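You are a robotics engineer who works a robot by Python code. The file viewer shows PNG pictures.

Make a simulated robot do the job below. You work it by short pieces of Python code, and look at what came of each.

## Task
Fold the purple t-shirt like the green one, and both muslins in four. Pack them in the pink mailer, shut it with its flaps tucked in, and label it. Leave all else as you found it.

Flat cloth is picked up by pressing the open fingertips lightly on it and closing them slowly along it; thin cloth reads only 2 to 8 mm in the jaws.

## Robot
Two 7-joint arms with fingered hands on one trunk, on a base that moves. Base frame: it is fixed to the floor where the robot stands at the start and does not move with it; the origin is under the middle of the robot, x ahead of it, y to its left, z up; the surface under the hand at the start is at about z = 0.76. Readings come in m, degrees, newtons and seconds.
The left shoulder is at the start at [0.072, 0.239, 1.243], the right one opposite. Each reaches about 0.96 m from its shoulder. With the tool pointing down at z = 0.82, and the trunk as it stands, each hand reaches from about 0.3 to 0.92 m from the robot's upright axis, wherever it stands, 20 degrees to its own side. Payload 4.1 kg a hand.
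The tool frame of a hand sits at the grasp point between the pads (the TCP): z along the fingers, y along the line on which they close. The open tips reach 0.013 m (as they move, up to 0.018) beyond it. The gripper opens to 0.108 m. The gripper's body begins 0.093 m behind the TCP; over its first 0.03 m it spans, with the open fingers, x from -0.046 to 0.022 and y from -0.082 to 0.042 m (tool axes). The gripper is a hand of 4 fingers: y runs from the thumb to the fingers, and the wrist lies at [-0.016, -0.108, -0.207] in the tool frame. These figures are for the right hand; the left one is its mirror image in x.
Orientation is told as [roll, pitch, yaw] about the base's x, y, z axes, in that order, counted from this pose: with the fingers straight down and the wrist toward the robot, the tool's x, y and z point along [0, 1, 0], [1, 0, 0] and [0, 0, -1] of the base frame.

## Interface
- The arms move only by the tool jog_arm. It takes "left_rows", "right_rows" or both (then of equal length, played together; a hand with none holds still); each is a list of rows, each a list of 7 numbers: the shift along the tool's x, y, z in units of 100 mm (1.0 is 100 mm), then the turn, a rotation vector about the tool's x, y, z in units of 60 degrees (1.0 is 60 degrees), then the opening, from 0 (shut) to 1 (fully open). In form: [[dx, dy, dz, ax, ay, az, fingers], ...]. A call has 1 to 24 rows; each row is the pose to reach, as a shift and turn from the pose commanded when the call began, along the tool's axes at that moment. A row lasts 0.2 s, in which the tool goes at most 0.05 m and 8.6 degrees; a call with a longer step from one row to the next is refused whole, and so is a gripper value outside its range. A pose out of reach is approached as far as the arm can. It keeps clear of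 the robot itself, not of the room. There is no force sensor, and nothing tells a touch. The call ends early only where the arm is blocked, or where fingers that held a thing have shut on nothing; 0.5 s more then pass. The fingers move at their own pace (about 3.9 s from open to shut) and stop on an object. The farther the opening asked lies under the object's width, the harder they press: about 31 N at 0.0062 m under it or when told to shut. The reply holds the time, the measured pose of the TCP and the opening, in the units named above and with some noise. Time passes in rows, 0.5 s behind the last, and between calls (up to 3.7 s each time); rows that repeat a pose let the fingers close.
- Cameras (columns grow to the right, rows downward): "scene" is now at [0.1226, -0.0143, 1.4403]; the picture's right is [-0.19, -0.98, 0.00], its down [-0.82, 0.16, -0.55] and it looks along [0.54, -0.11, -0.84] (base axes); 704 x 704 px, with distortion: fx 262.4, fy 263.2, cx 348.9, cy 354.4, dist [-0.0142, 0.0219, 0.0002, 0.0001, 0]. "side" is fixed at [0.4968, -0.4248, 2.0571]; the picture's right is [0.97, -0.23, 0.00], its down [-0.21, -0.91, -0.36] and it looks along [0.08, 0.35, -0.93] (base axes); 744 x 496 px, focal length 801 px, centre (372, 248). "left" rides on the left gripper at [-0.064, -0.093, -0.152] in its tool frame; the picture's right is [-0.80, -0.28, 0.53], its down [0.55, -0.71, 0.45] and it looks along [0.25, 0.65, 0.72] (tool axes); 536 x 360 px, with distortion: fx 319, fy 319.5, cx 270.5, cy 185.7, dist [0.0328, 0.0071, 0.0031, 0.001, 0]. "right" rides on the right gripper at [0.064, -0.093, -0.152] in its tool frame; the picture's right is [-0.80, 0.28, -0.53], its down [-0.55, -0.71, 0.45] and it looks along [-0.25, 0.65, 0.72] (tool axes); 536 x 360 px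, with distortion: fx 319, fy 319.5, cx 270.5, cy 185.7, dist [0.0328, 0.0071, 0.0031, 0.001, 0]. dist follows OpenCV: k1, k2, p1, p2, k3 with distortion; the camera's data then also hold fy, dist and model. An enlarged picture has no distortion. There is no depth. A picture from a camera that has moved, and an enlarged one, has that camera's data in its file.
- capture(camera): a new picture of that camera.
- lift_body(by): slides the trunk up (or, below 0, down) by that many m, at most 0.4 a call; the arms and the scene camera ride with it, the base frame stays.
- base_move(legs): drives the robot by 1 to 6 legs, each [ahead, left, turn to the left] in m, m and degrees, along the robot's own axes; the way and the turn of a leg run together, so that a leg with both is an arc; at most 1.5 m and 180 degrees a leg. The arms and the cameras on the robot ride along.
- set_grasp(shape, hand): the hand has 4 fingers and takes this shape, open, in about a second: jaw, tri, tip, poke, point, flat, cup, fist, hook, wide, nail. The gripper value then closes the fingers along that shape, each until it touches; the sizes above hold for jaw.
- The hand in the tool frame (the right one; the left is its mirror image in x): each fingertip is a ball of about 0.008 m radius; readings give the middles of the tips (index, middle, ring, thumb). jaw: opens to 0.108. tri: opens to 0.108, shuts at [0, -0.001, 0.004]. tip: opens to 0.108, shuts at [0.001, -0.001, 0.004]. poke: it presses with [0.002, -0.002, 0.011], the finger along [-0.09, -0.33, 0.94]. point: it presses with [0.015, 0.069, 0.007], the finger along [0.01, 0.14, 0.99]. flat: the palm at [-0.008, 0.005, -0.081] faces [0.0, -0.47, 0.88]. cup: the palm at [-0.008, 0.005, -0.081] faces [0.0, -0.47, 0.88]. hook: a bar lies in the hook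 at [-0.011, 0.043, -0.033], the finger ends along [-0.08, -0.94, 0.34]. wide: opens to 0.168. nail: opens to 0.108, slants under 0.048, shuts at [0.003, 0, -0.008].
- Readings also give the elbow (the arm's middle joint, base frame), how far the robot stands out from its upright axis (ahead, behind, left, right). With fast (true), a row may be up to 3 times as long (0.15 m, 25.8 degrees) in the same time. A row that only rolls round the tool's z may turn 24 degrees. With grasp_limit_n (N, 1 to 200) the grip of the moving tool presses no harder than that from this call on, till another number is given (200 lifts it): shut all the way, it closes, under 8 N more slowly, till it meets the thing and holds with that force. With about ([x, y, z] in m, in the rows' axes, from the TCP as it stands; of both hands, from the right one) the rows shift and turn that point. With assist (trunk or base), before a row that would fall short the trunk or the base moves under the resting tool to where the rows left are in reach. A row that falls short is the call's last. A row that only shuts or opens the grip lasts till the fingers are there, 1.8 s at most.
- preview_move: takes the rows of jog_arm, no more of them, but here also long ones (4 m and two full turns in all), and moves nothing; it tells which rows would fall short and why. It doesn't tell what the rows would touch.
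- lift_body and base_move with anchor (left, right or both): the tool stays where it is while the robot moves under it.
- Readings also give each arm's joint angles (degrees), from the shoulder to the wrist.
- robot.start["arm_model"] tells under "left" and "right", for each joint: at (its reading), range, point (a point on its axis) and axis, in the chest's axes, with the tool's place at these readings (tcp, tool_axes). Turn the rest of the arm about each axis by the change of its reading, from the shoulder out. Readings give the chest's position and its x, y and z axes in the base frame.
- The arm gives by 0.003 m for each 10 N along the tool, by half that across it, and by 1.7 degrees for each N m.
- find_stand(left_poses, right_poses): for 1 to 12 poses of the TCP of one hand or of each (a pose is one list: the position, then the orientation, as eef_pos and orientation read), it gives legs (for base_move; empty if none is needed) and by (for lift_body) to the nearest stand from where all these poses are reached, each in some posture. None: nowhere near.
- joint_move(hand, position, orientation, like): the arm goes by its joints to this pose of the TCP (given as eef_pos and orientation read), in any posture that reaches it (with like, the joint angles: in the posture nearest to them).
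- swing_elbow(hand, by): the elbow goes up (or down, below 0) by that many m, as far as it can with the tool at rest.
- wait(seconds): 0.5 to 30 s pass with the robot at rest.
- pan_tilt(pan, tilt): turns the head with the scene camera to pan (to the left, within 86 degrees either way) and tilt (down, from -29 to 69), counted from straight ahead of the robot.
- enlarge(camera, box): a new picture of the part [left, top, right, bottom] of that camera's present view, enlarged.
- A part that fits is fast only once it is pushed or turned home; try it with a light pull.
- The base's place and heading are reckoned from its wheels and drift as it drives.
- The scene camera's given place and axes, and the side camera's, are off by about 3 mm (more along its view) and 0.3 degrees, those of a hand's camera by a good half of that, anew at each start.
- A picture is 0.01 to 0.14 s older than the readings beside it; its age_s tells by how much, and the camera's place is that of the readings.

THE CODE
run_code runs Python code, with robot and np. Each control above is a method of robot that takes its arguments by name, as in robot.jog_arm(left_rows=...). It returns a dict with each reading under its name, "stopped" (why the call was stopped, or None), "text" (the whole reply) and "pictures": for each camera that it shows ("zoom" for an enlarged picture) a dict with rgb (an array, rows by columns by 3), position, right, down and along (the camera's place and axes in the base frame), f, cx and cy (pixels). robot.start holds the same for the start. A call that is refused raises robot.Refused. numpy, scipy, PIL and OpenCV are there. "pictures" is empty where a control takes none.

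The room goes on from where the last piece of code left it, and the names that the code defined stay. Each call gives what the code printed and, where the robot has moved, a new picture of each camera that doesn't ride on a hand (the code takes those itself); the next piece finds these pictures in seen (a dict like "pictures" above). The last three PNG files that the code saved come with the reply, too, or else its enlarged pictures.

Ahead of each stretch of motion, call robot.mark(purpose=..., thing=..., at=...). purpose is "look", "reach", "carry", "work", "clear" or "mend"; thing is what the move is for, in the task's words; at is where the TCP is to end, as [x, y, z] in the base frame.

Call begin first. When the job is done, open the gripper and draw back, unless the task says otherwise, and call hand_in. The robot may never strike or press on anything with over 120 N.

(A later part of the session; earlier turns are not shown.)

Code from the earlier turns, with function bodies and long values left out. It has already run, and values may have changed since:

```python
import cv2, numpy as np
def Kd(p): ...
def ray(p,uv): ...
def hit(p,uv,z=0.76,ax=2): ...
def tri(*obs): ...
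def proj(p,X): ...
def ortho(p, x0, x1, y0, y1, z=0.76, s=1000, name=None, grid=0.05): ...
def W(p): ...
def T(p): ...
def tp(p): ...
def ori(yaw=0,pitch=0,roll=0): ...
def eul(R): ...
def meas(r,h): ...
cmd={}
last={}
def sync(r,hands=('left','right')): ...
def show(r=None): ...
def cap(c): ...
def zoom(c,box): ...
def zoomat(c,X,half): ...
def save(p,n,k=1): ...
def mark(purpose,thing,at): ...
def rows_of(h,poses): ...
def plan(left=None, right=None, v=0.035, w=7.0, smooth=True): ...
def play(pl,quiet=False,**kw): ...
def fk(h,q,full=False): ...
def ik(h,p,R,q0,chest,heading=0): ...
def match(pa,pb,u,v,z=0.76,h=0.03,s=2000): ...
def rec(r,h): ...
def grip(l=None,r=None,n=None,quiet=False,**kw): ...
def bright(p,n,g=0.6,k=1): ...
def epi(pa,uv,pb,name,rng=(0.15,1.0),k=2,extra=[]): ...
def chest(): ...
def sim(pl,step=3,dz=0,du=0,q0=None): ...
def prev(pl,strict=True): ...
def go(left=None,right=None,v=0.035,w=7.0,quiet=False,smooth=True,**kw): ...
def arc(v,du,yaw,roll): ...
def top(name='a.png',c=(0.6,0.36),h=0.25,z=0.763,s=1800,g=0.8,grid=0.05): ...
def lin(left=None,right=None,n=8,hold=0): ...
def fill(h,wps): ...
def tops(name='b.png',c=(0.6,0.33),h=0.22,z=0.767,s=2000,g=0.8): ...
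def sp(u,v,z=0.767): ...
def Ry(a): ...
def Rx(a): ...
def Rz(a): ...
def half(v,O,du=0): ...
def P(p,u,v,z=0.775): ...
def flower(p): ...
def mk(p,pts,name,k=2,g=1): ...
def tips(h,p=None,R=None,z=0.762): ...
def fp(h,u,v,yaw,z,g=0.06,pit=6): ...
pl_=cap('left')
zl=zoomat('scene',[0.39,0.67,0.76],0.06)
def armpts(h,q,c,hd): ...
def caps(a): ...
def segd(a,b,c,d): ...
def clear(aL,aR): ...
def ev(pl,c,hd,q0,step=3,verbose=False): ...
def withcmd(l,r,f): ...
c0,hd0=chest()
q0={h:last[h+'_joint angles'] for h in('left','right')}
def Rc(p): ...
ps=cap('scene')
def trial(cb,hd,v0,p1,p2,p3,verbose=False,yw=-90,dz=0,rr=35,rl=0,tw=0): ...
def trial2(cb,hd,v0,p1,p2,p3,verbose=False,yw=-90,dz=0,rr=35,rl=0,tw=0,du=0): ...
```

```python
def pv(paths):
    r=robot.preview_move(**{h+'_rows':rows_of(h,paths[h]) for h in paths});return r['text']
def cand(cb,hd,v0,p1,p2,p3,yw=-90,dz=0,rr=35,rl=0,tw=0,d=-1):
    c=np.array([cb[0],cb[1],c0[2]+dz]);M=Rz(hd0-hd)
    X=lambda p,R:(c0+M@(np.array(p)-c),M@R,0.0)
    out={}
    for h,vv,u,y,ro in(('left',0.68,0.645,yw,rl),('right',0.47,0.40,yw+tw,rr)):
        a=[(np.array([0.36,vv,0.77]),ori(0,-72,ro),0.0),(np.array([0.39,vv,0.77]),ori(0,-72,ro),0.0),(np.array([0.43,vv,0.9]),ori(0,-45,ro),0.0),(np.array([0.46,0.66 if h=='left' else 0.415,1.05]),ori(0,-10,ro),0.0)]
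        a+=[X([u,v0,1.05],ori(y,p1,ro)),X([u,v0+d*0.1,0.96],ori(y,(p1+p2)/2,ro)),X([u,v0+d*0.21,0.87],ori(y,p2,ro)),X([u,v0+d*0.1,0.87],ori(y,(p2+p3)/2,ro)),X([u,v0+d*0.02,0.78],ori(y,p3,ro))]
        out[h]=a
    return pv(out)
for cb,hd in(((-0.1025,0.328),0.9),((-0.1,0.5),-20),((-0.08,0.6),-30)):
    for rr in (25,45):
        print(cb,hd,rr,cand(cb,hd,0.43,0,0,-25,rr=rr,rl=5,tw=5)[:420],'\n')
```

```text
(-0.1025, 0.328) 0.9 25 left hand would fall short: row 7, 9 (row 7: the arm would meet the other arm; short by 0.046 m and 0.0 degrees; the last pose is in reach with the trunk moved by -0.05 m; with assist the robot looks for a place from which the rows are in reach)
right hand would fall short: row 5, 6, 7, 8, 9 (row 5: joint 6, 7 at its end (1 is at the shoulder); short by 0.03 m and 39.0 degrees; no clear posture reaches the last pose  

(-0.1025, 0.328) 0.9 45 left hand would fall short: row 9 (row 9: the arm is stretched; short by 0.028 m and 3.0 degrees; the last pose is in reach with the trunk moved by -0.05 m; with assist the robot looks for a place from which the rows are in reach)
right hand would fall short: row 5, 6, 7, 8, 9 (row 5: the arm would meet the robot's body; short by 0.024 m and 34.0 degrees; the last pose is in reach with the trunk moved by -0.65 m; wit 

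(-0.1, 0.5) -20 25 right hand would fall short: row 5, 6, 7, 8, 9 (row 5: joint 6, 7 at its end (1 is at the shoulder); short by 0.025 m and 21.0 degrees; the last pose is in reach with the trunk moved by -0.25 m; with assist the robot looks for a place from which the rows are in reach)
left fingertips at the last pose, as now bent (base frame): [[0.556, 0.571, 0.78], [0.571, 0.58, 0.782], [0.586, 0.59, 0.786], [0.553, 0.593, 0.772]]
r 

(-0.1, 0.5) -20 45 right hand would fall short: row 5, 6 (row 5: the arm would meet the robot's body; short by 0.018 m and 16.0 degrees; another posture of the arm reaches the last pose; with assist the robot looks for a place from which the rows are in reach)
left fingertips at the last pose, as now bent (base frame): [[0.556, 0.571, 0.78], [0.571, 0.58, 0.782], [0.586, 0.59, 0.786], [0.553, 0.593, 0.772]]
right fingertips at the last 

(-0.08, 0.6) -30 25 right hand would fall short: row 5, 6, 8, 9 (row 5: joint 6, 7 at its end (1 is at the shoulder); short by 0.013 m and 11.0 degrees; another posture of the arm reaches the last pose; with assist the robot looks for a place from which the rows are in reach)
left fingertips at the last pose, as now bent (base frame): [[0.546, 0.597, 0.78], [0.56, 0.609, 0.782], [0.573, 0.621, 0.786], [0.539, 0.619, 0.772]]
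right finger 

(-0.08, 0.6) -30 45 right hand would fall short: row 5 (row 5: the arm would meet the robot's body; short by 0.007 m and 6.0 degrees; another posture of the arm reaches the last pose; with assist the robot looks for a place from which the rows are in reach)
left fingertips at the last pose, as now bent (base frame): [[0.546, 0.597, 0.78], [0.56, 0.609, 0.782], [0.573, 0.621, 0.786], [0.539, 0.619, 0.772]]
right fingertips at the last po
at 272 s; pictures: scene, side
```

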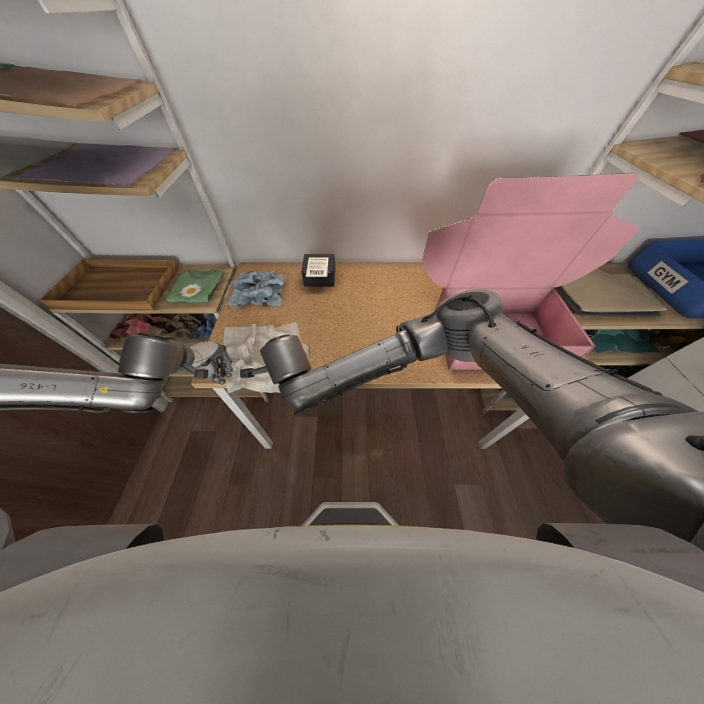

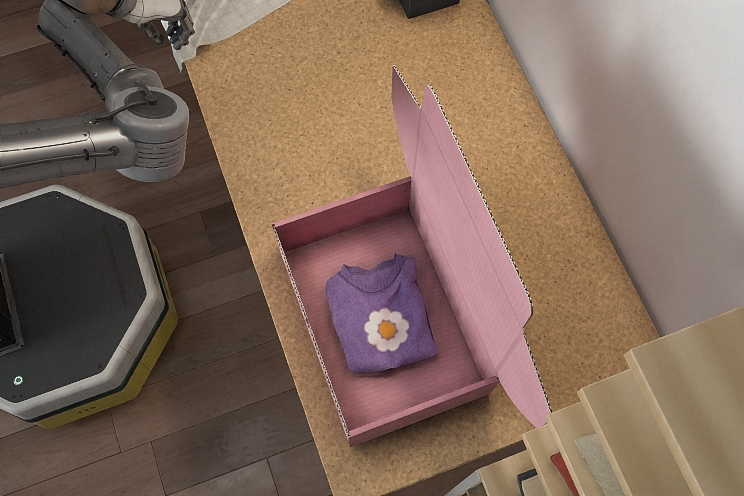

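```python
def short(t): return ' | '.join(l[:170] for l in t.split('\n') if 'short' in l or 'reach' in l)
for cb,hd in(((-0.03,0.72),-42),((0.0,0.78),-50),((0.05,0.82),-58)):
    for rr in (10,25):
      for v0 in (0.40,0.46):
        print(cb,hd,rr,v0,short(cand(cb,hd,v0,0,0,-28,rr=rr,rl=0,tw=0)))
print(trial((0.0,0.78),-50,0.44,0,0,-28,True,rr=20,rl=0))
```

```text
(-0.03, 0.72) -42 10 0.4 left hand would fall short: row 7 (row 7: the arm is stretched; short by 0.01 m and 0.0 degrees; another posture of the arm reaches the last pose; with assist the robot l
(-0.03, 0.72) -42 10 0.46 right hand would fall short: row 9 (row 9: joint 6, 7 at its end (1 is at the shoulder); short by 0.01 m and 1.0 degrees; the last pose is in reach with the trunk moved b
(-0.03, 0.72) -42 25 0.4 left hand would fall short: row 7 (row 7: the arm is stretched; short by 0.01 m and 0.0 degrees; another posture of the arm reaches the last pose; with assist the robot l
(-0.03, 0.72) -42 25 0.46 right hand would fall short: row 5, 6, 9 (row 5: joint 6, 7 at its end (1 is at the shoulder); short by 0.008 m and 5.0 degrees; another posture of the arm reaches the la
(0.0, 0.78) -50 10 0.4 every row is in reach
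(0.0, 0.78) -50 10 0.46 every row is in reach
(0.0, 0.78) -50 25 0.4 every row is in reach
(0.0, 0.78) -50 25 0.46 every row is in reach
(0.05, 0.82) -58 10 0.4 every row is in reach
(0.05, 0.82) -58 10 0.46 every row is in reach
(0.05, 0.82) -58 25 0.4 every row is in reach
(0.05, 0.82) -58 25 0.46 every row is in reach
0 [ 79.  92. -99. 136.  29. -50.  89.] [ 72.  33. -77. 127.  25. -90. 116.] [0. 0.] cl 0.12 elL [0.59 0.99 1.34] elR [0.03 0.22 1.17]
3 [  88.   85. -102.  125.   50.  -35.   61.] [  72.   24.  -74.  127.   31. -110.  131.] [0. 0.] cl 0.11 elL [0.6  0.94 1.35] elR [0.08 0.25 1.16]
6 [ 87.  75. -93. 108.  90. -36.  14.] [  84.   22.  -81.  125.   51. -114.  160.] [0. 0.] cl 0.12 elL [0.61 0.87 1.34] elR [0.12 0.26 1.23]
9 [ 83.  61. -94.  95.  86. -32.  15.] [  79.   29.  -87.  120.   41. -103.  154.] [0. 0.] cl 0.12 elL [0.61 0.79 1.3 ] elR [0.07 0.23 1.21]
12 [ 79.  46. -93.  76.  90. -31.   8.] [ 74.  33. -93. 111.  34. -90. 149.] [0. 0.] cl 0.12 elL [0.59 0.71 1.24] elR [0.03 0.22 1.18]
15 [ 75.  40. -91.  66.  91. -26.   2.] [ 71.  32. -97. 104.  27. -86. 149.] [0. 0.] cl 0.12 elL [0.57 0.68 1.2 ] elR [0.03 0.22 1.16]
18 [ 52.  54. -71.  89.  59. -19.  16.] [  70.   19. -104.  105.   20. -106.  157.] [0. 0.] cl 0.12 elL [0.6  0.83 1.13] elR [0.09 0.27 1.12]
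21 [ 35.  55. -64.  88.  52.  -2.  10.] [  64.    4. -114.   92.   15. -113.  162.] [0. 0.] cl 0.12 elL [0.57 0.9  1.06] elR [0.13 0.35 1.06]
22 [ 33.  55. -64.  87.  52.   1.   9.] [  63.    2. -115.   90.   14. -114.  162.] [0. 0.] cl 0.12 elL [0.57 0.91 1.06] elR [0.13 0.36 1.05]
(np.float64(0.007592811263327619), np.float64(0.10954076294829718), np.float64(1.0000000000000142))
at 272 s; pictures: scene, side
```

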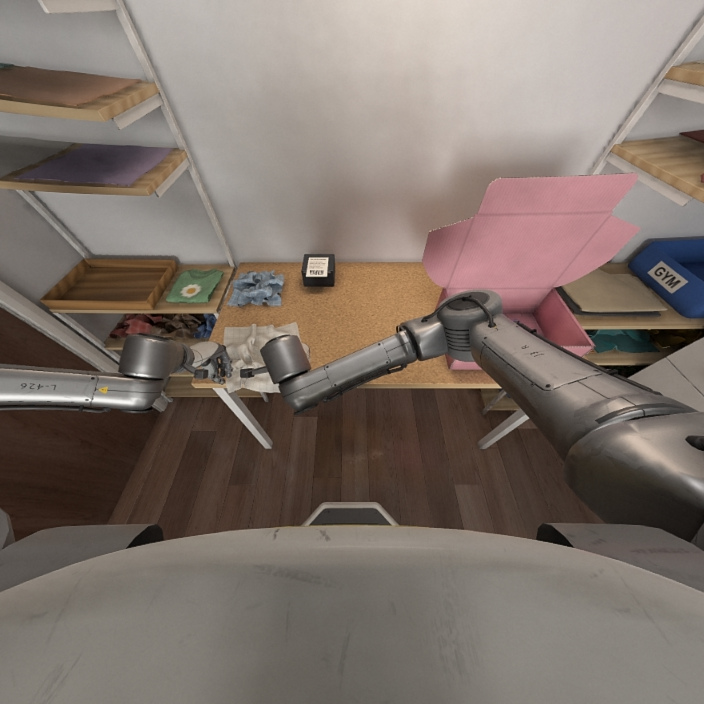

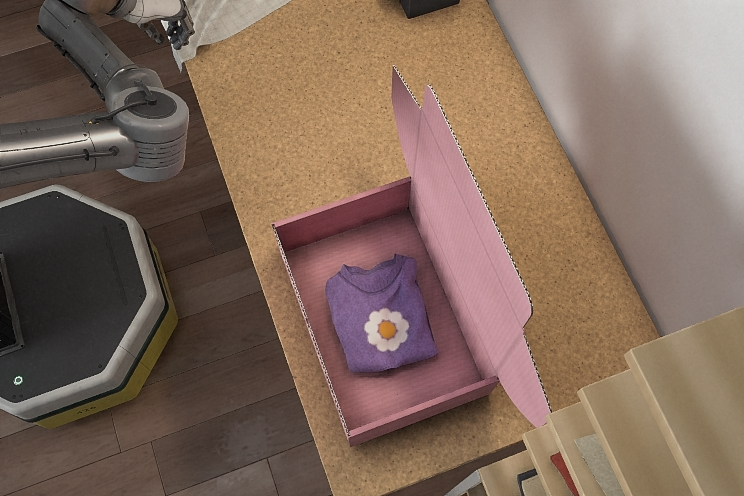

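```python
print('table underside',hit(zl,(100,378),0.402,0))
RL=ori(0,-72,0);RR=ori(0,-72,15)
def byth(h,p,R,g):
    sx=1 if h=='right' else -1
    off=np.array([sx*(0.001-0.008*g),-(0.009+0.052*g),0.003+0.016*g*(1-g)])
    return (np.array(p)-R@off,R,g)
L=[([0.355,0.683,0.81],ori(-4,-35),0.32),byth('left',[0.352,0.684,0.722],RL,0.55),byth('left',[0.388,0.684,0.718],RL,0.55)]
Rr=[([0.355,0.468,0.81],ori(3,-35,8),0.32),byth('right',[0.358,0.461,0.721],RR,0.55),byth('right',[0.394,0.469,0.717],RR,0.55)]
mark('reach','grey muslin',Rr[-1][0])
r=go(left=L,right=Rr)
def ftips(h):
    p,R=cmd[h][0],cmd[h][1];return np.array([p+R@np.array(t) for t in last[h+'_fingertips']]).round(4)
print(ftips('left'),ftips('right'))
bright(cap('left'),'l.png',0.8,1.5);bright(cap('right'),'r.png',0.8,1.5);bright(zoomat('side',[0.39,0.47,0.76],0.07),'b.png',0.7)
```

```text
table underside [0.402 0.734 0.73 ]
left p [0.3938 0.6804 0.755 ] rpy [ -0.3 -72.    0.1] err_mm [ 0.8 -0.2 -0.9] w 0.0561 q [15.7, 51.7, -82.7, 72.0, -90.5, -88.1, 159.3]
right p [0.3979 0.4706 0.7544] rpy [ 14.6 -72.    0.3] err_mm [-0.5  0.2 -0.7] w 0.0561 q [37.4, -0.7, -113.6, 50.6, -62.7, -97.2, 142.2]
[[0.4083 0.6722 0.79  ]
 [0.4084 0.6905 0.7904]
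 [0.4039 0.7089 0.7917]
 [0.3846 0.6847 0.7196]] [[0.4108 0.4799 0.7899]
 [0.4152 0.4634 0.788 ]
 [0.4181 0.4431 0.7886]
 [0.3911 0.468  0.7189]]
at 275 s; pictures: scene, side, l.png, r.png, b.png
```

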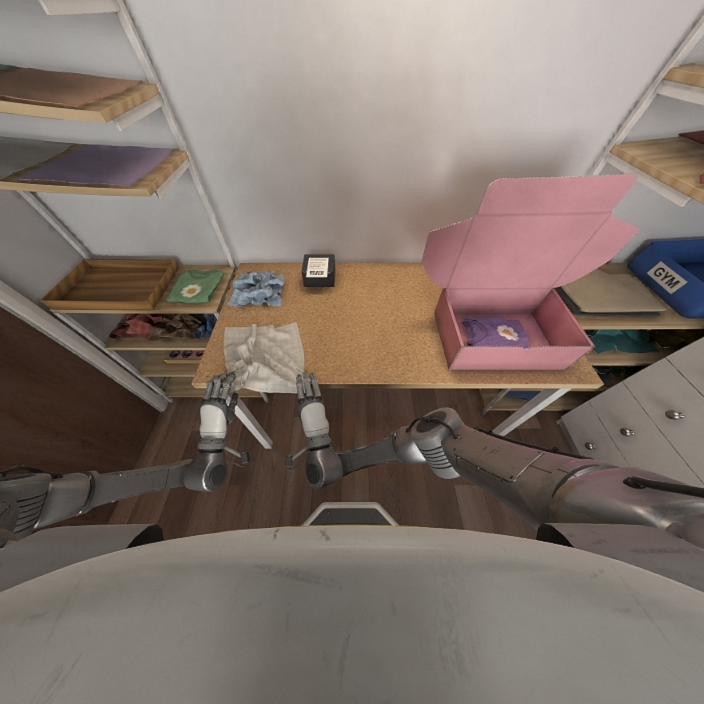

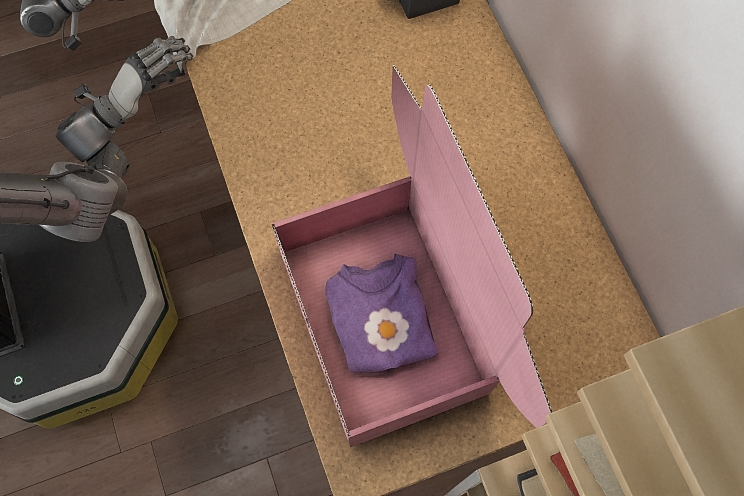

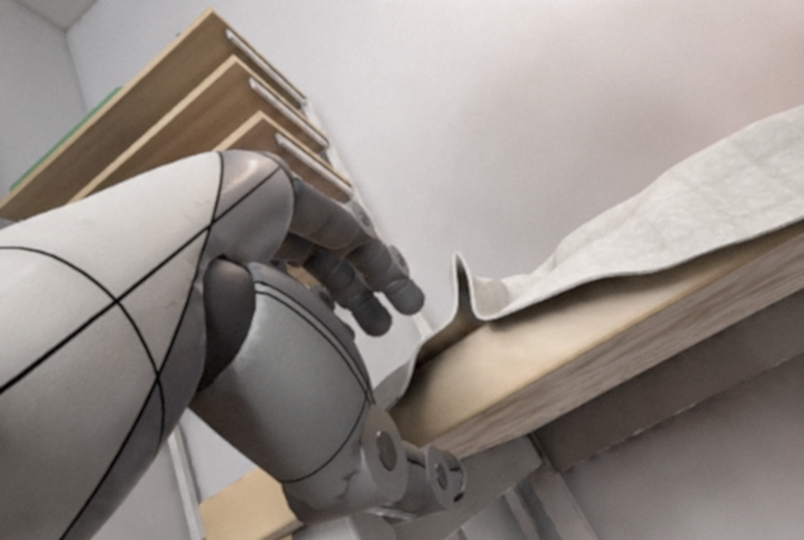

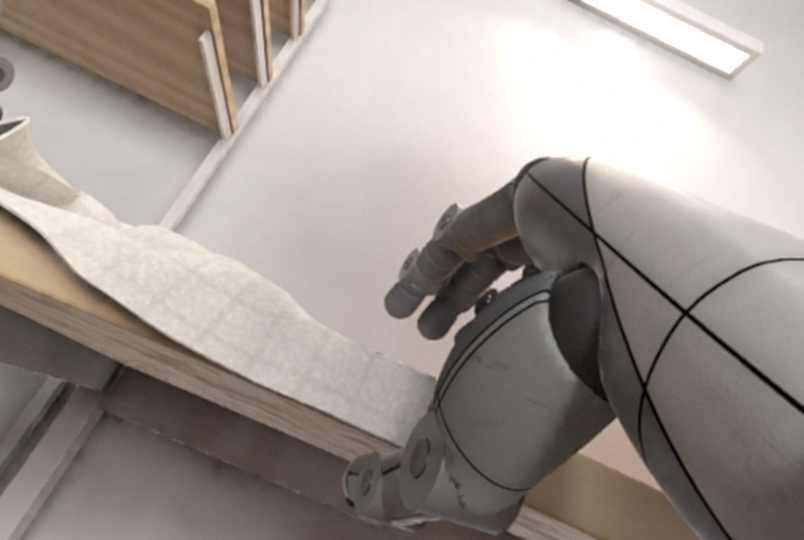

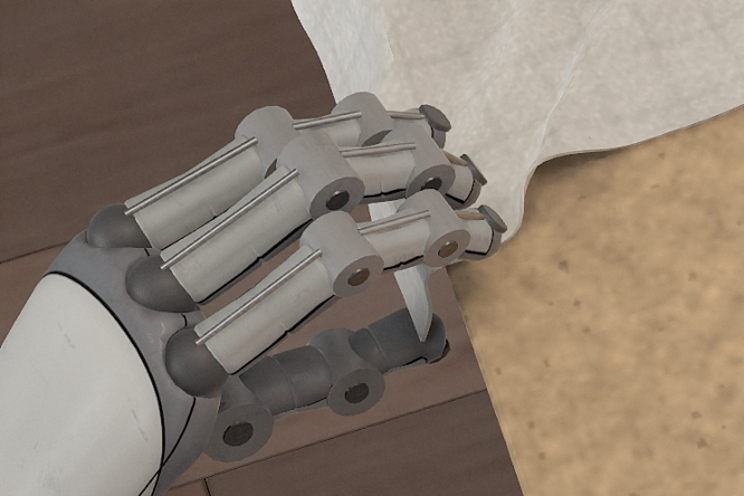

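```python
print(last['left_fingertips'],last['right_fingertips'])
def byth(h,p,R,g):
    sx=1 if h=='right' else -1
    off=np.array([sx*(0.001-0.006*g),-(0.009+0.050*g),0.003])
    return (np.array(p)-R@off,R,g)
def seq(h,pts,R):
    out=[];prev_=None
    for p,g,n in pts:
        if prev_ is not None:
            for t in np.arange(1,n+1)/n:
                out.append(byth(h,prev_[0]+(np.array(p)-prev_[0])*t,R,prev_[1]+(g-prev_[1])*t))
        prev_=(np.array(p,float),g)
    return out
pl={'left':seq('left',[([0.3846,0.6847,0.7196],0.55,0),([0.391,0.684,0.727],0.5,2),([0.390,0.683,0.752],0.25,5)],RL),
    'right':seq('right',[([0.391,0.468,0.719],0.55,0),([0.3965,0.470,0.727],0.5,2),([0.3955,0.471,0.752],0.25,5)],RR)}
mark('reach','grey muslin',pl['right'][-1][0])
prev(pl);r=play(pl,grasp_limit_n=14)
print(ftips('left'),ftips('right'))
bright(cap('left'),'l.png',0.8,1.5);bright(cap('right'),'r.png',0.8,1.5);bright(zoomat('side',[0.39,0.47,0.76],0.07),'b.png',0.7)
```

```text
[[-0.0084, 0.0371, 0.004], [0.0099, 0.0376, 0.004], [0.0283, 0.0374, -0.0007], [0.0041, -0.0371, 0.0032]] [[0.0088, 0.0369, 0.0035], [-0.0084, 0.0365, 0.0038], [-0.0286, 0.0379, 0.001], [-0.0035, -0.0367, 0.0035]]
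left p [0.394  0.6825 0.7729] rpy [ -0.2 -71.8  -0.1] err_mm [ 0.3 -0.  -0.5] w 0.0285 q [15.8, 54.2, -82.2, 76.2, -90.1, -87.3, 157.5]
right p [0.3985 0.4702 0.7726] rpy [ 14.5 -72.    0.5] err_mm [-0.8 -0.5 -0.8] w 0.0297 q [38.9, 1.1, -112.6, 55.9, -62.9, -97.9, 139.0]
[[0.403  0.6745 0.7898]
 [0.4046 0.6924 0.7933]
 [0.4002 0.7095 0.7918]
 [0.39   0.6823 0.7569]] [[0.4073 0.4804 0.7927]
 [0.4122 0.4612 0.7923]
 [0.4128 0.4449 0.7887]
 [0.3952 0.4705 0.754 ]]
at 278 s; pictures: scene, side, l.png, r.png, b.png
```

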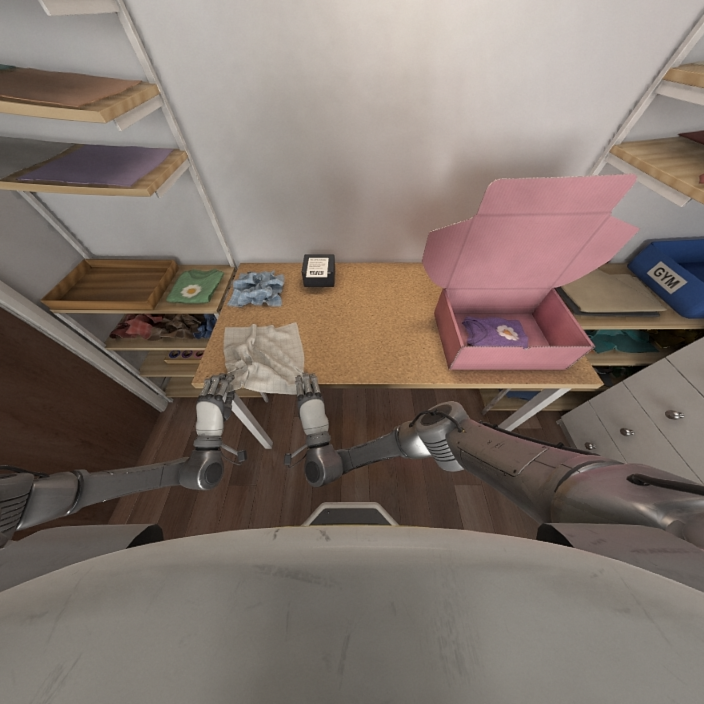

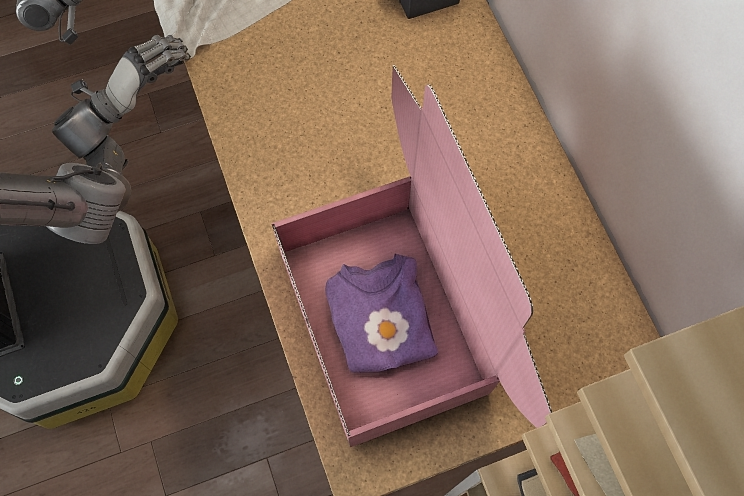

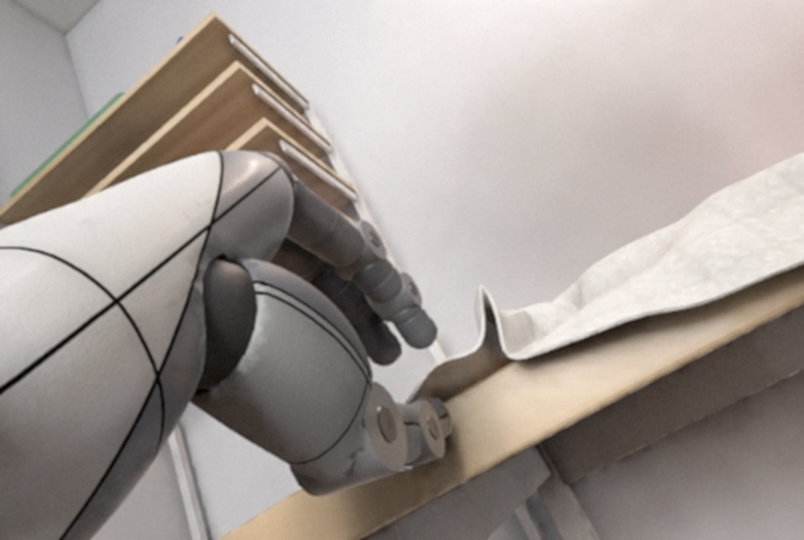

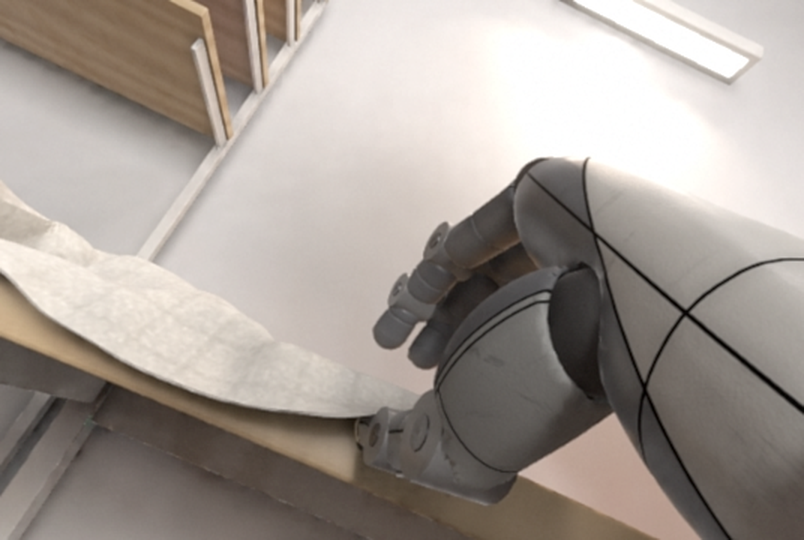

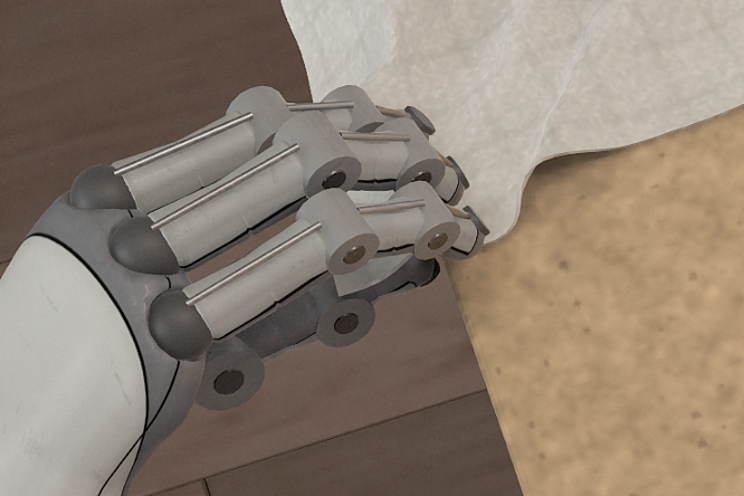

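```python
pl={'left':seq('left',[([0.390,0.683,0.752],0.25,0),([0.389,0.683,0.760],0.0,5),([0.389,0.683,0.760],0.0,2)],RL),
    'right':seq('right',[([0.3955,0.471,0.752],0.25,0),([0.394,0.471,0.760],0.0,5),([0.394,0.471,0.760],0.0,2)],RR)}
r=play(pl,grasp_limit_n=14)
mark('carry','grey muslin',[0.52,0.40,1.06])
r=go(left=[([0.41,0.68,0.85],ori(0,-55,0)),([0.47,0.66,0.97],ori(0,-30,0)),([0.52,0.632,1.06],ori(0,-10,0))],
     right=[([0.412,0.465,0.85],ori(0,-55,15)),([0.47,0.435,0.97],ori(0,-30,15)),([0.52,0.40,1.06],ori(0,-10,15))],v=0.03)
bright(zoomat('scene',[0.52,0.52,0.95],0.22),'a.png',0.8)
bright(cap('left'),'l.png',0.8,1.5);bright(cap('right'),'r.png',0.8,1.5)
```

```text
left p [0.3899 0.6839 0.7692] rpy [ -0.1 -71.9  -0.1] err_mm [ 1.  -0.1 -0.3] w 0.0 q [15.4, 54.0, -82.2, 75.5, -90.4, -87.8, 158.0]
right p [0.3938 0.4692 0.769 ] rpy [ 14.5 -72.    0.5] err_mm [-0.5 -0.  -0.4] w 0.0 q [38.3, 0.9, -112.9, 55.5, -63.2, -98.1, 139.2]
left p [0.5202 0.6325 1.0597] rpy [ -0.1 -10.2  -0.2] err_mm [ 0.2  0.5 -0.3] w 0.0 q [70.7, 82.8, -82.0, 130.0, 35.3, -57.4, 84.3]
right p [0.5195 0.3994 1.0604] rpy [ 14.9 -10.3   0. ] err_mm [-0.5 -0.6  0.4] w 0.0 q [62.8, 26.8, -60.7, 117.4, 23.5, -92.9, 91.9]
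at 285 s; pictures: scene, side, a.png, l.png, r.png
```

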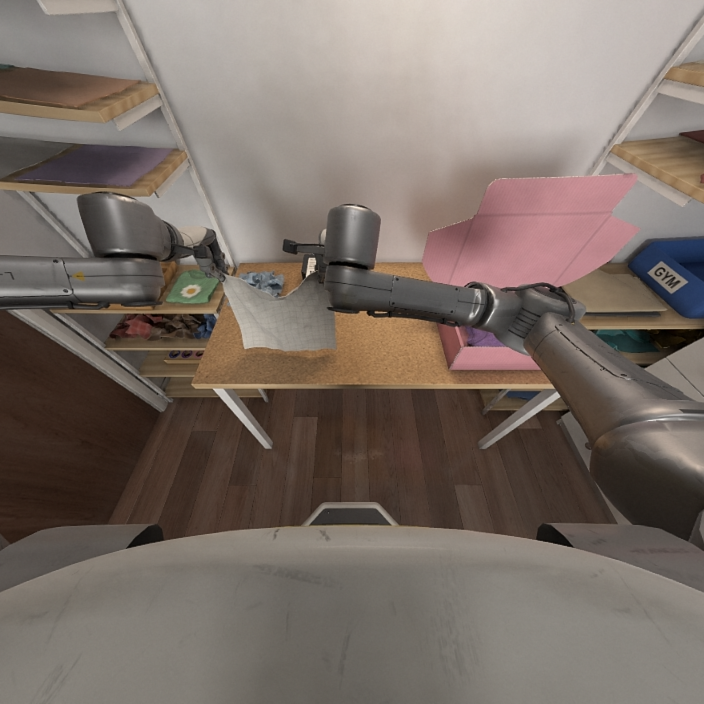

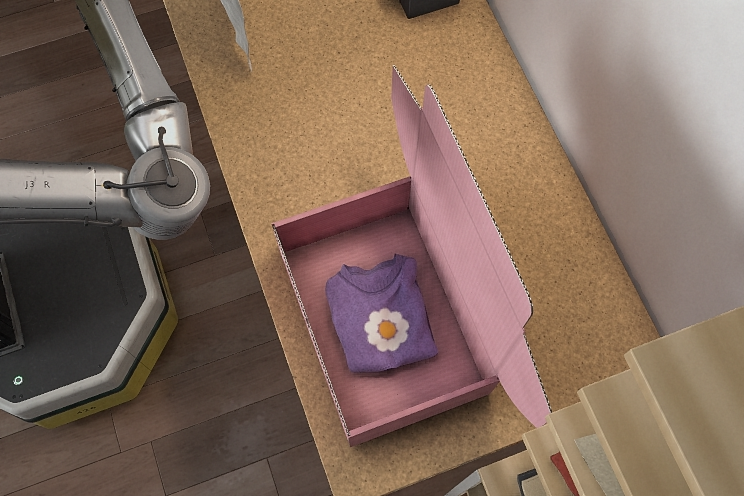

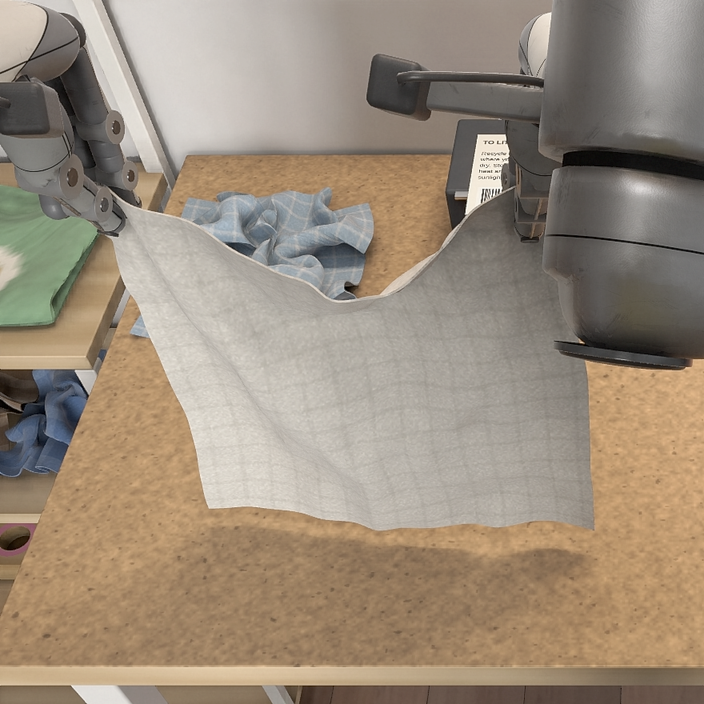

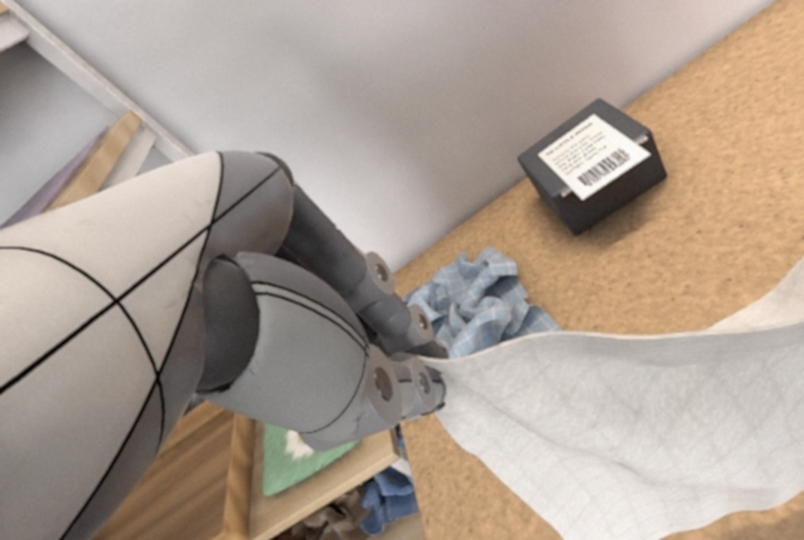

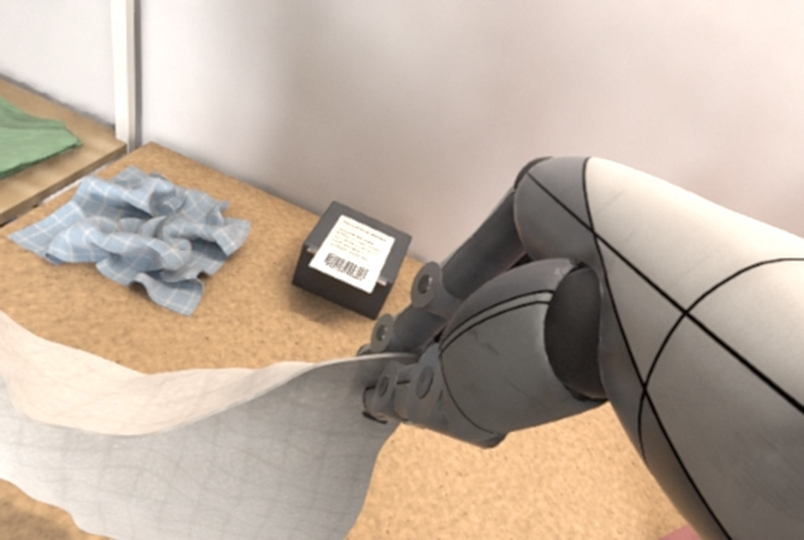

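```python
za=zoomat('scene',[0.52,0.52,0.95],0.22);sd=cap('side');cl=cap('left');cr=cap('right')
BR=tri((za,(595,529)),(sd,(251,69)));print(BR)
print(hit(za,(207,507),BR[0][2]),hit(za,(380,530),BR[0][2]))
def curve3(pa,pts,pb,poly):
    poly=np.array(poly,float);t=np.linspace(0,len(poly)-1,200);Q=np.c_[np.interp(t,np.arange(len(poly)),poly[:,0]),np.interp(t,np.arange(len(poly)),poly[:,1])]
    out=[]
    for x in pts:
        res=[tri((pa,x),(pb,tuple(q))) for q in Q[::2]];i=int(np.argmin([e for _,e in res]));out.append(np.r_[res[i][0],res[i][1]])
    return np.array(out)
E=curve3(za,[(135,207),(190,222),(250,260),(300,282),(340,300),(385,294),(430,260),(470,212)],cl,np.array([(440,360),(480,352),(550,333),(620,335),(700,333),(803,324)])/1.5);print(E.round(3))
E=curve3(za,[(300,282),(340,300),(385,294),(430,260),(470,212),(510,189)],cr,np.array([(0,385),(25,415),(80,430),(130,435),(190,418),(250,395),(310,366),(370,355),(410,356)])/1.5);print(E.round(3))
# shelf front
ps=cap('scene');print('upper shelf corner guess',[hit(ps,(152,194),z).round(2) for z in (1.05,1.1,1.15,1.2)])
print(tri((ps,(152,194)),(cl,(20/1.5,235/1.5))))
```

```text
(array([0.5162, 0.3789, 0.7812]), np.float64(0.005650946785071327))
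[0.5267 0.6686 0.7812] [0.5074 0.5347 0.7812]
[[0.519 0.616 1.061 0.   ]
 [0.505 0.582 1.062 0.   ]
 [0.504 0.557 1.037 0.   ]
 [0.479 0.522 1.044 0.   ]
 [0.496 0.511 1.014 0.002]
 [0.515 0.498 0.992 0.011]
 [0.528 0.484 0.991 0.027]
 [0.531 0.473 1.01  0.046]]
[[0.466 0.513 1.052 0.004]
 [0.462 0.497 1.047 0.   ]
 [0.467 0.474 1.047 0.   ]
 [0.481 0.451 1.058 0.   ]
 [0.496 0.428 1.077 0.   ]
 [0.506 0.408 1.084 0.   ]]
upper shelf corner guess [array([0.94, 0.99, 1.05]), array([0.82, 0.9 , 1.1 ]), array([0.71, 0.82, 1.15]), array([0.59, 0.74, 1.2 ])]
(array([0.6583, 0.7856, 1.1703]), np.float64(0.0008693699656800439))
at 286 s; pictures: 509_zoom.png
```

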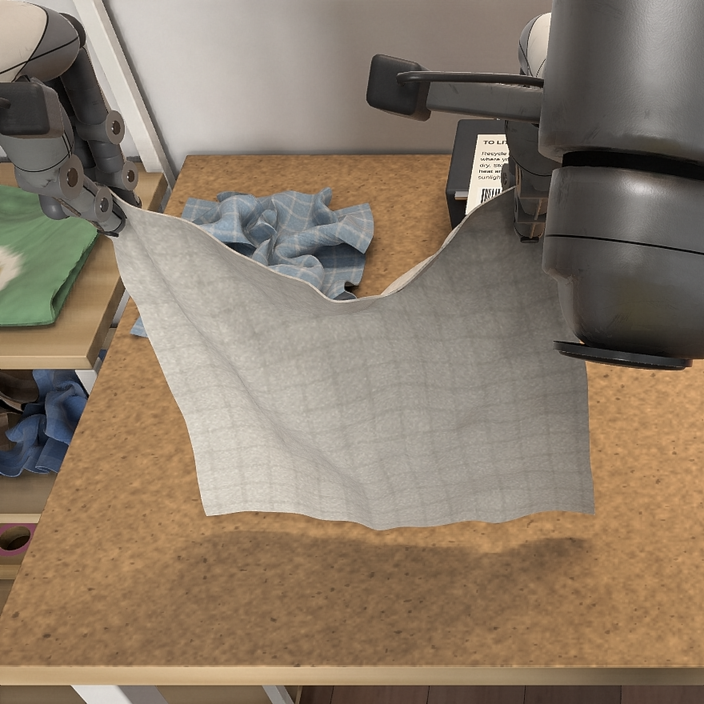

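```python
zz=zoom('scene',[60,40,260,240]);bright(zz,'a.png',0.8)
for b,f in(((186,152),(150,186)),((158,85),(108,112))):
    B=hit(ps,b,1.0,0);print(B.round(3),hit(ps,f,B[2]).round(3))
```

```text
[1.    0.849 1.146] [0.76  0.851 1.146]
[1.    0.845 1.282] [0.745 0.837 1.282]
at 286 s; pictures: a.png
```

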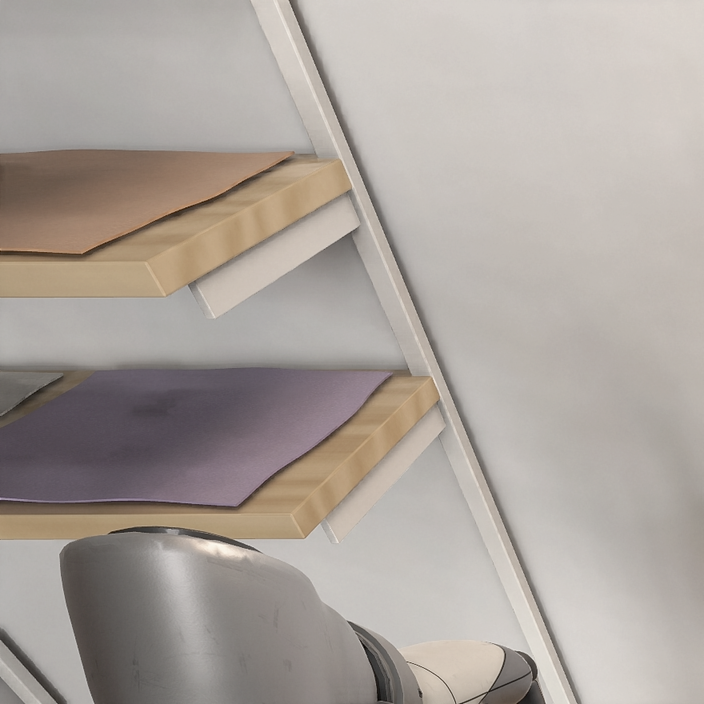

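```python
mark('look','floor to the left',cmd['right'][0])
r=robot.pan_tilt(pan=70,tilt=54)
p=cap('scene');pts=[[-0.03+0.36*np.cos(t),0.78+0.36*np.sin(t),0] for t in np.linspace(0,6.28,24)]
mk(p,pts,'a.png')
```

```text
at 288 s; pictures: scene, side, a.png
```

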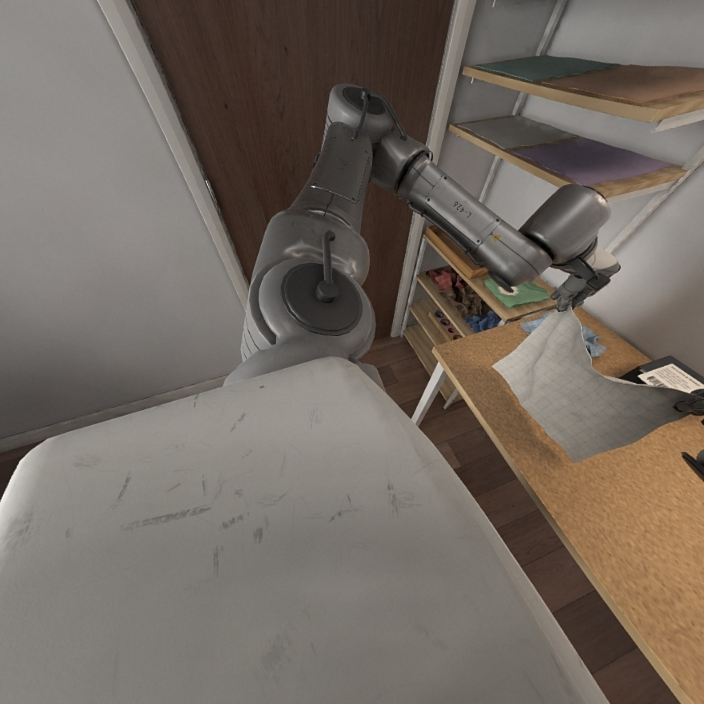

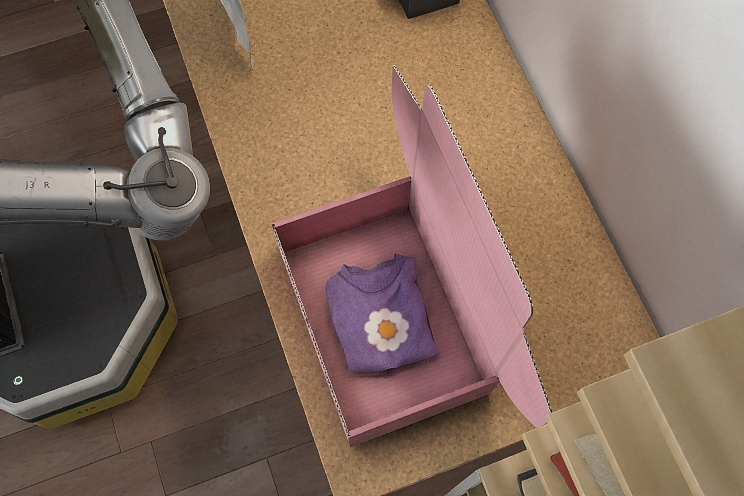

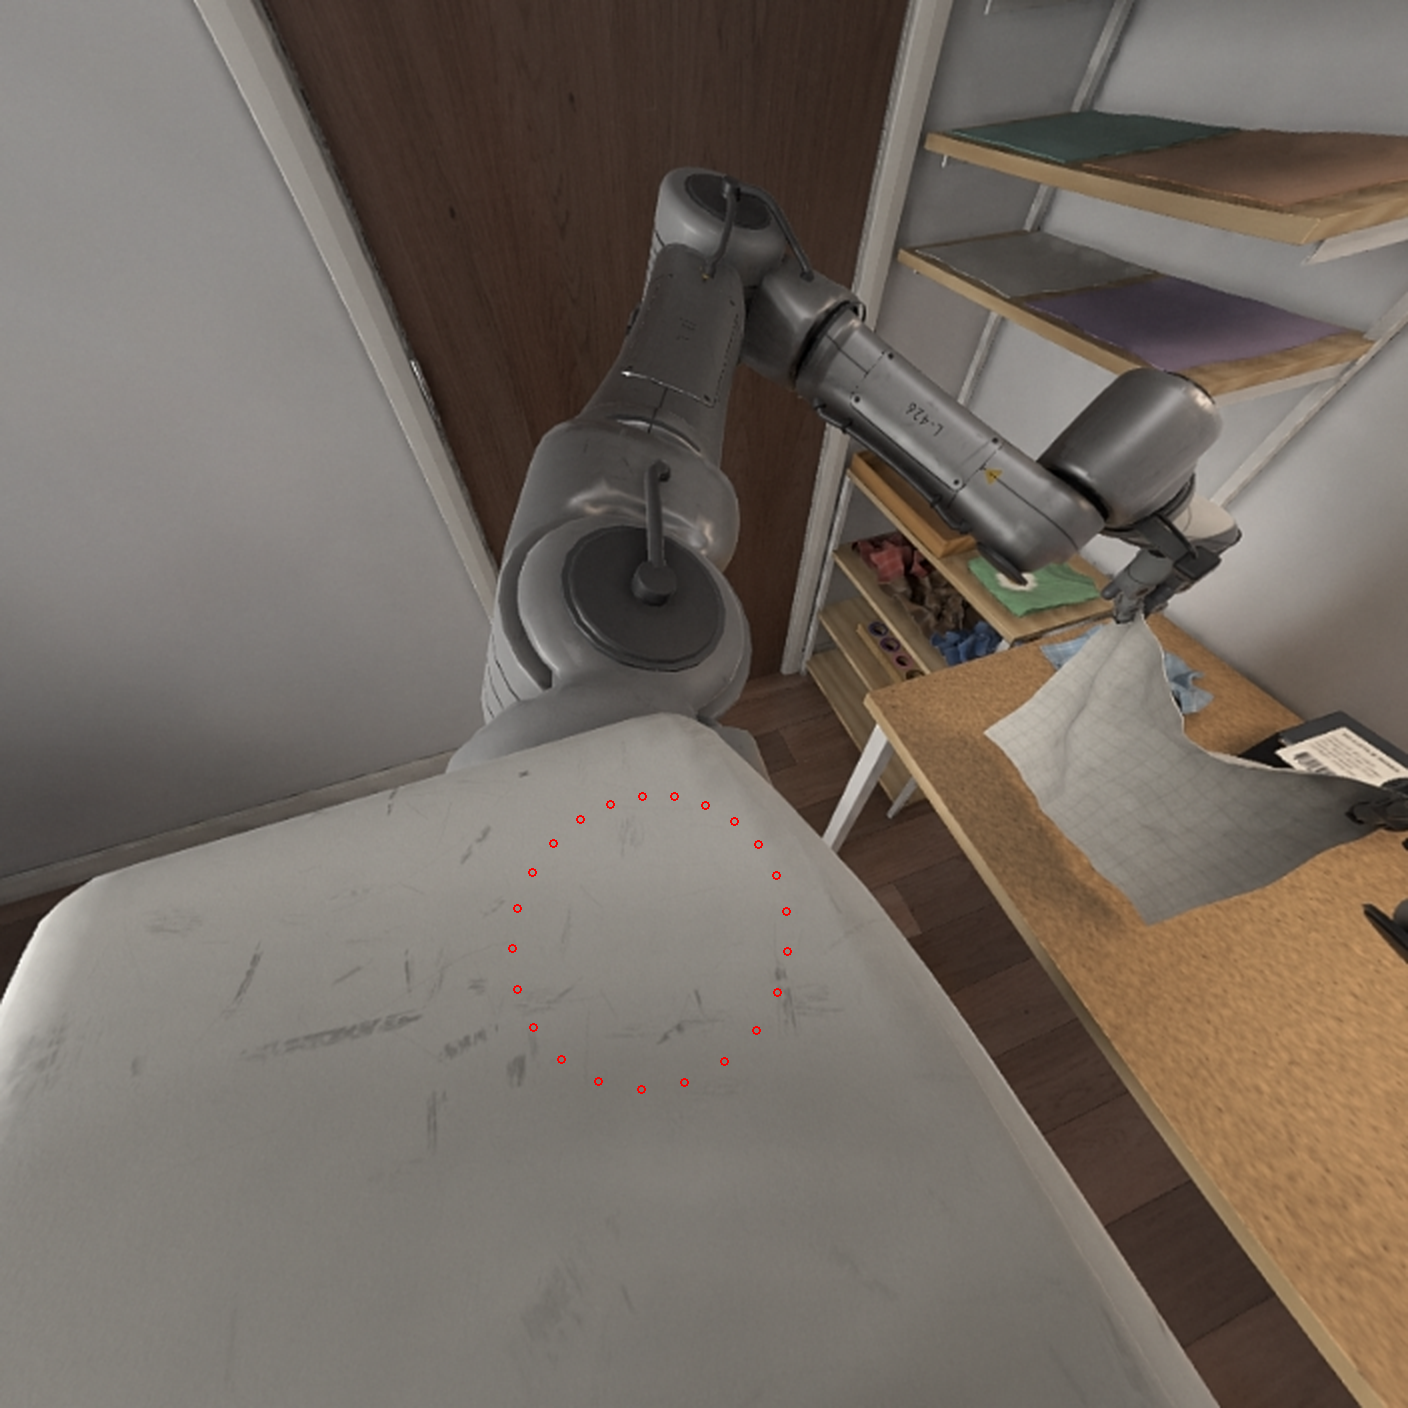

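```python
def drive(u,v,hd,**kw):
    c,h0=chest();th=hd-h0;D=np.array([u-c[0],v-c[1],0]);d=Rz(-h0-th/2)@D
    if abs(th)>1e-3: d=d/(np.sin(np.radians(th/2))/np.radians(th/2))
    g={h:cmd[h][2] for h in cmd}
    r=robot.base_move(legs=[[float(d[0]),float(d[1]),float(th)]],**kw);sync(r)
    for h in g: cmd[h][2]=g[h]
    print(r['stopped'],chest());return r
mark('carry','grey muslin',[0.42,0.345,1.06])
robot.pan_tilt(pan=10,tilt=54)
r=drive(-0.03,0.78,-50);show()
print(T(np.array(last['left_elbow'])),T(np.array(last['right_elbow'])))
```

```text
None (array([-0.0275,  0.7717,  1.243 ]), np.float64(-50.92769008827555))
left p [0.5967 0.4707 1.0596] rpy [  0.  -10.3 -52. ] err_mm [0. 0. 0.] w 0.0 q [70.7, 82.8, -82.0, 129.9, 35.2, -57.4, 84.4]
right p [0.413  0.3277 1.06  ] rpy [ 15.3 -10.1 -51.9] err_mm [0. 0. 0.] w 0.0 q [62.6, 26.8, -60.5, 117.4, 23.6, -92.6, 92.0]
[0.5818 0.9274 1.301 ] [-0.0045  0.2354  1.11  ]
at 293 s; pictures: scene, side
```

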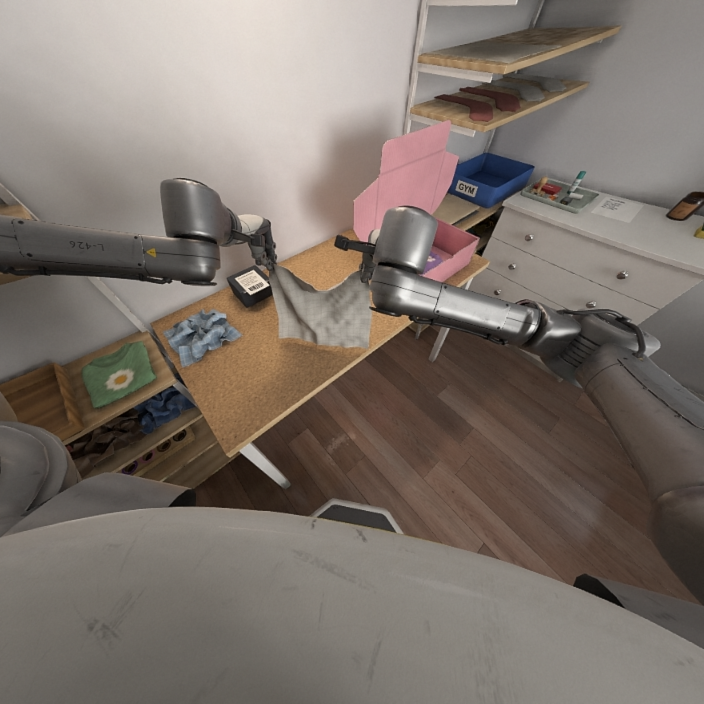

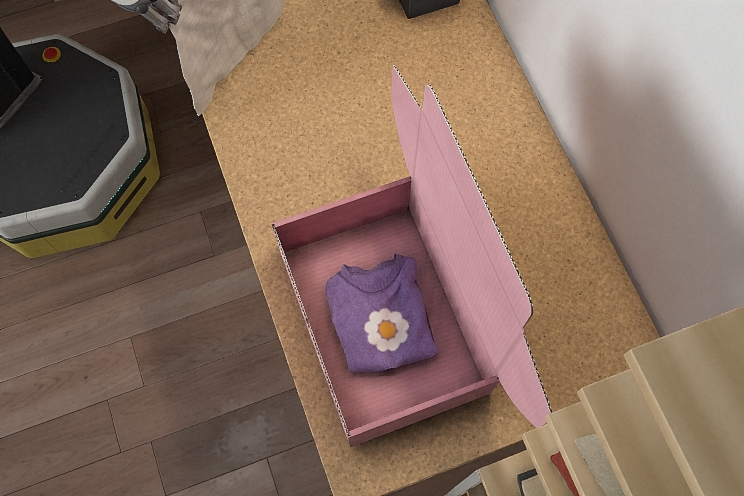

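```python
top('a.png',c=(0.62,0.5),h=0.35,z=0.761,s=1400)
zq=zoomat('scene',[0.87,0.46,0.83],0.1);mk(zq,[(0.811,0.500,0.829),(0.815,0.423,0.827),(0.9255,0.424,0.832),(0.924,0.502,0.832)],'b.png')
import builtins
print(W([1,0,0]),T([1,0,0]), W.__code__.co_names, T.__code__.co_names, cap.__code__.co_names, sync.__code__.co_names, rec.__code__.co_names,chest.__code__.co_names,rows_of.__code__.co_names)
```

```text
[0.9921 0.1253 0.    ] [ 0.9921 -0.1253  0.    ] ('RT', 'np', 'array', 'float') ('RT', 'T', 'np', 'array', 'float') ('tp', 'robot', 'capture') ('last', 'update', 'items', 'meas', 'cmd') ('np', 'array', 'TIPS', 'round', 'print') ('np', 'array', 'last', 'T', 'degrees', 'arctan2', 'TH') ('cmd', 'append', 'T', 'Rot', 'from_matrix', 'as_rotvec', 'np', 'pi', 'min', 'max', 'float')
at 294 s; pictures: a.png, b.png
```

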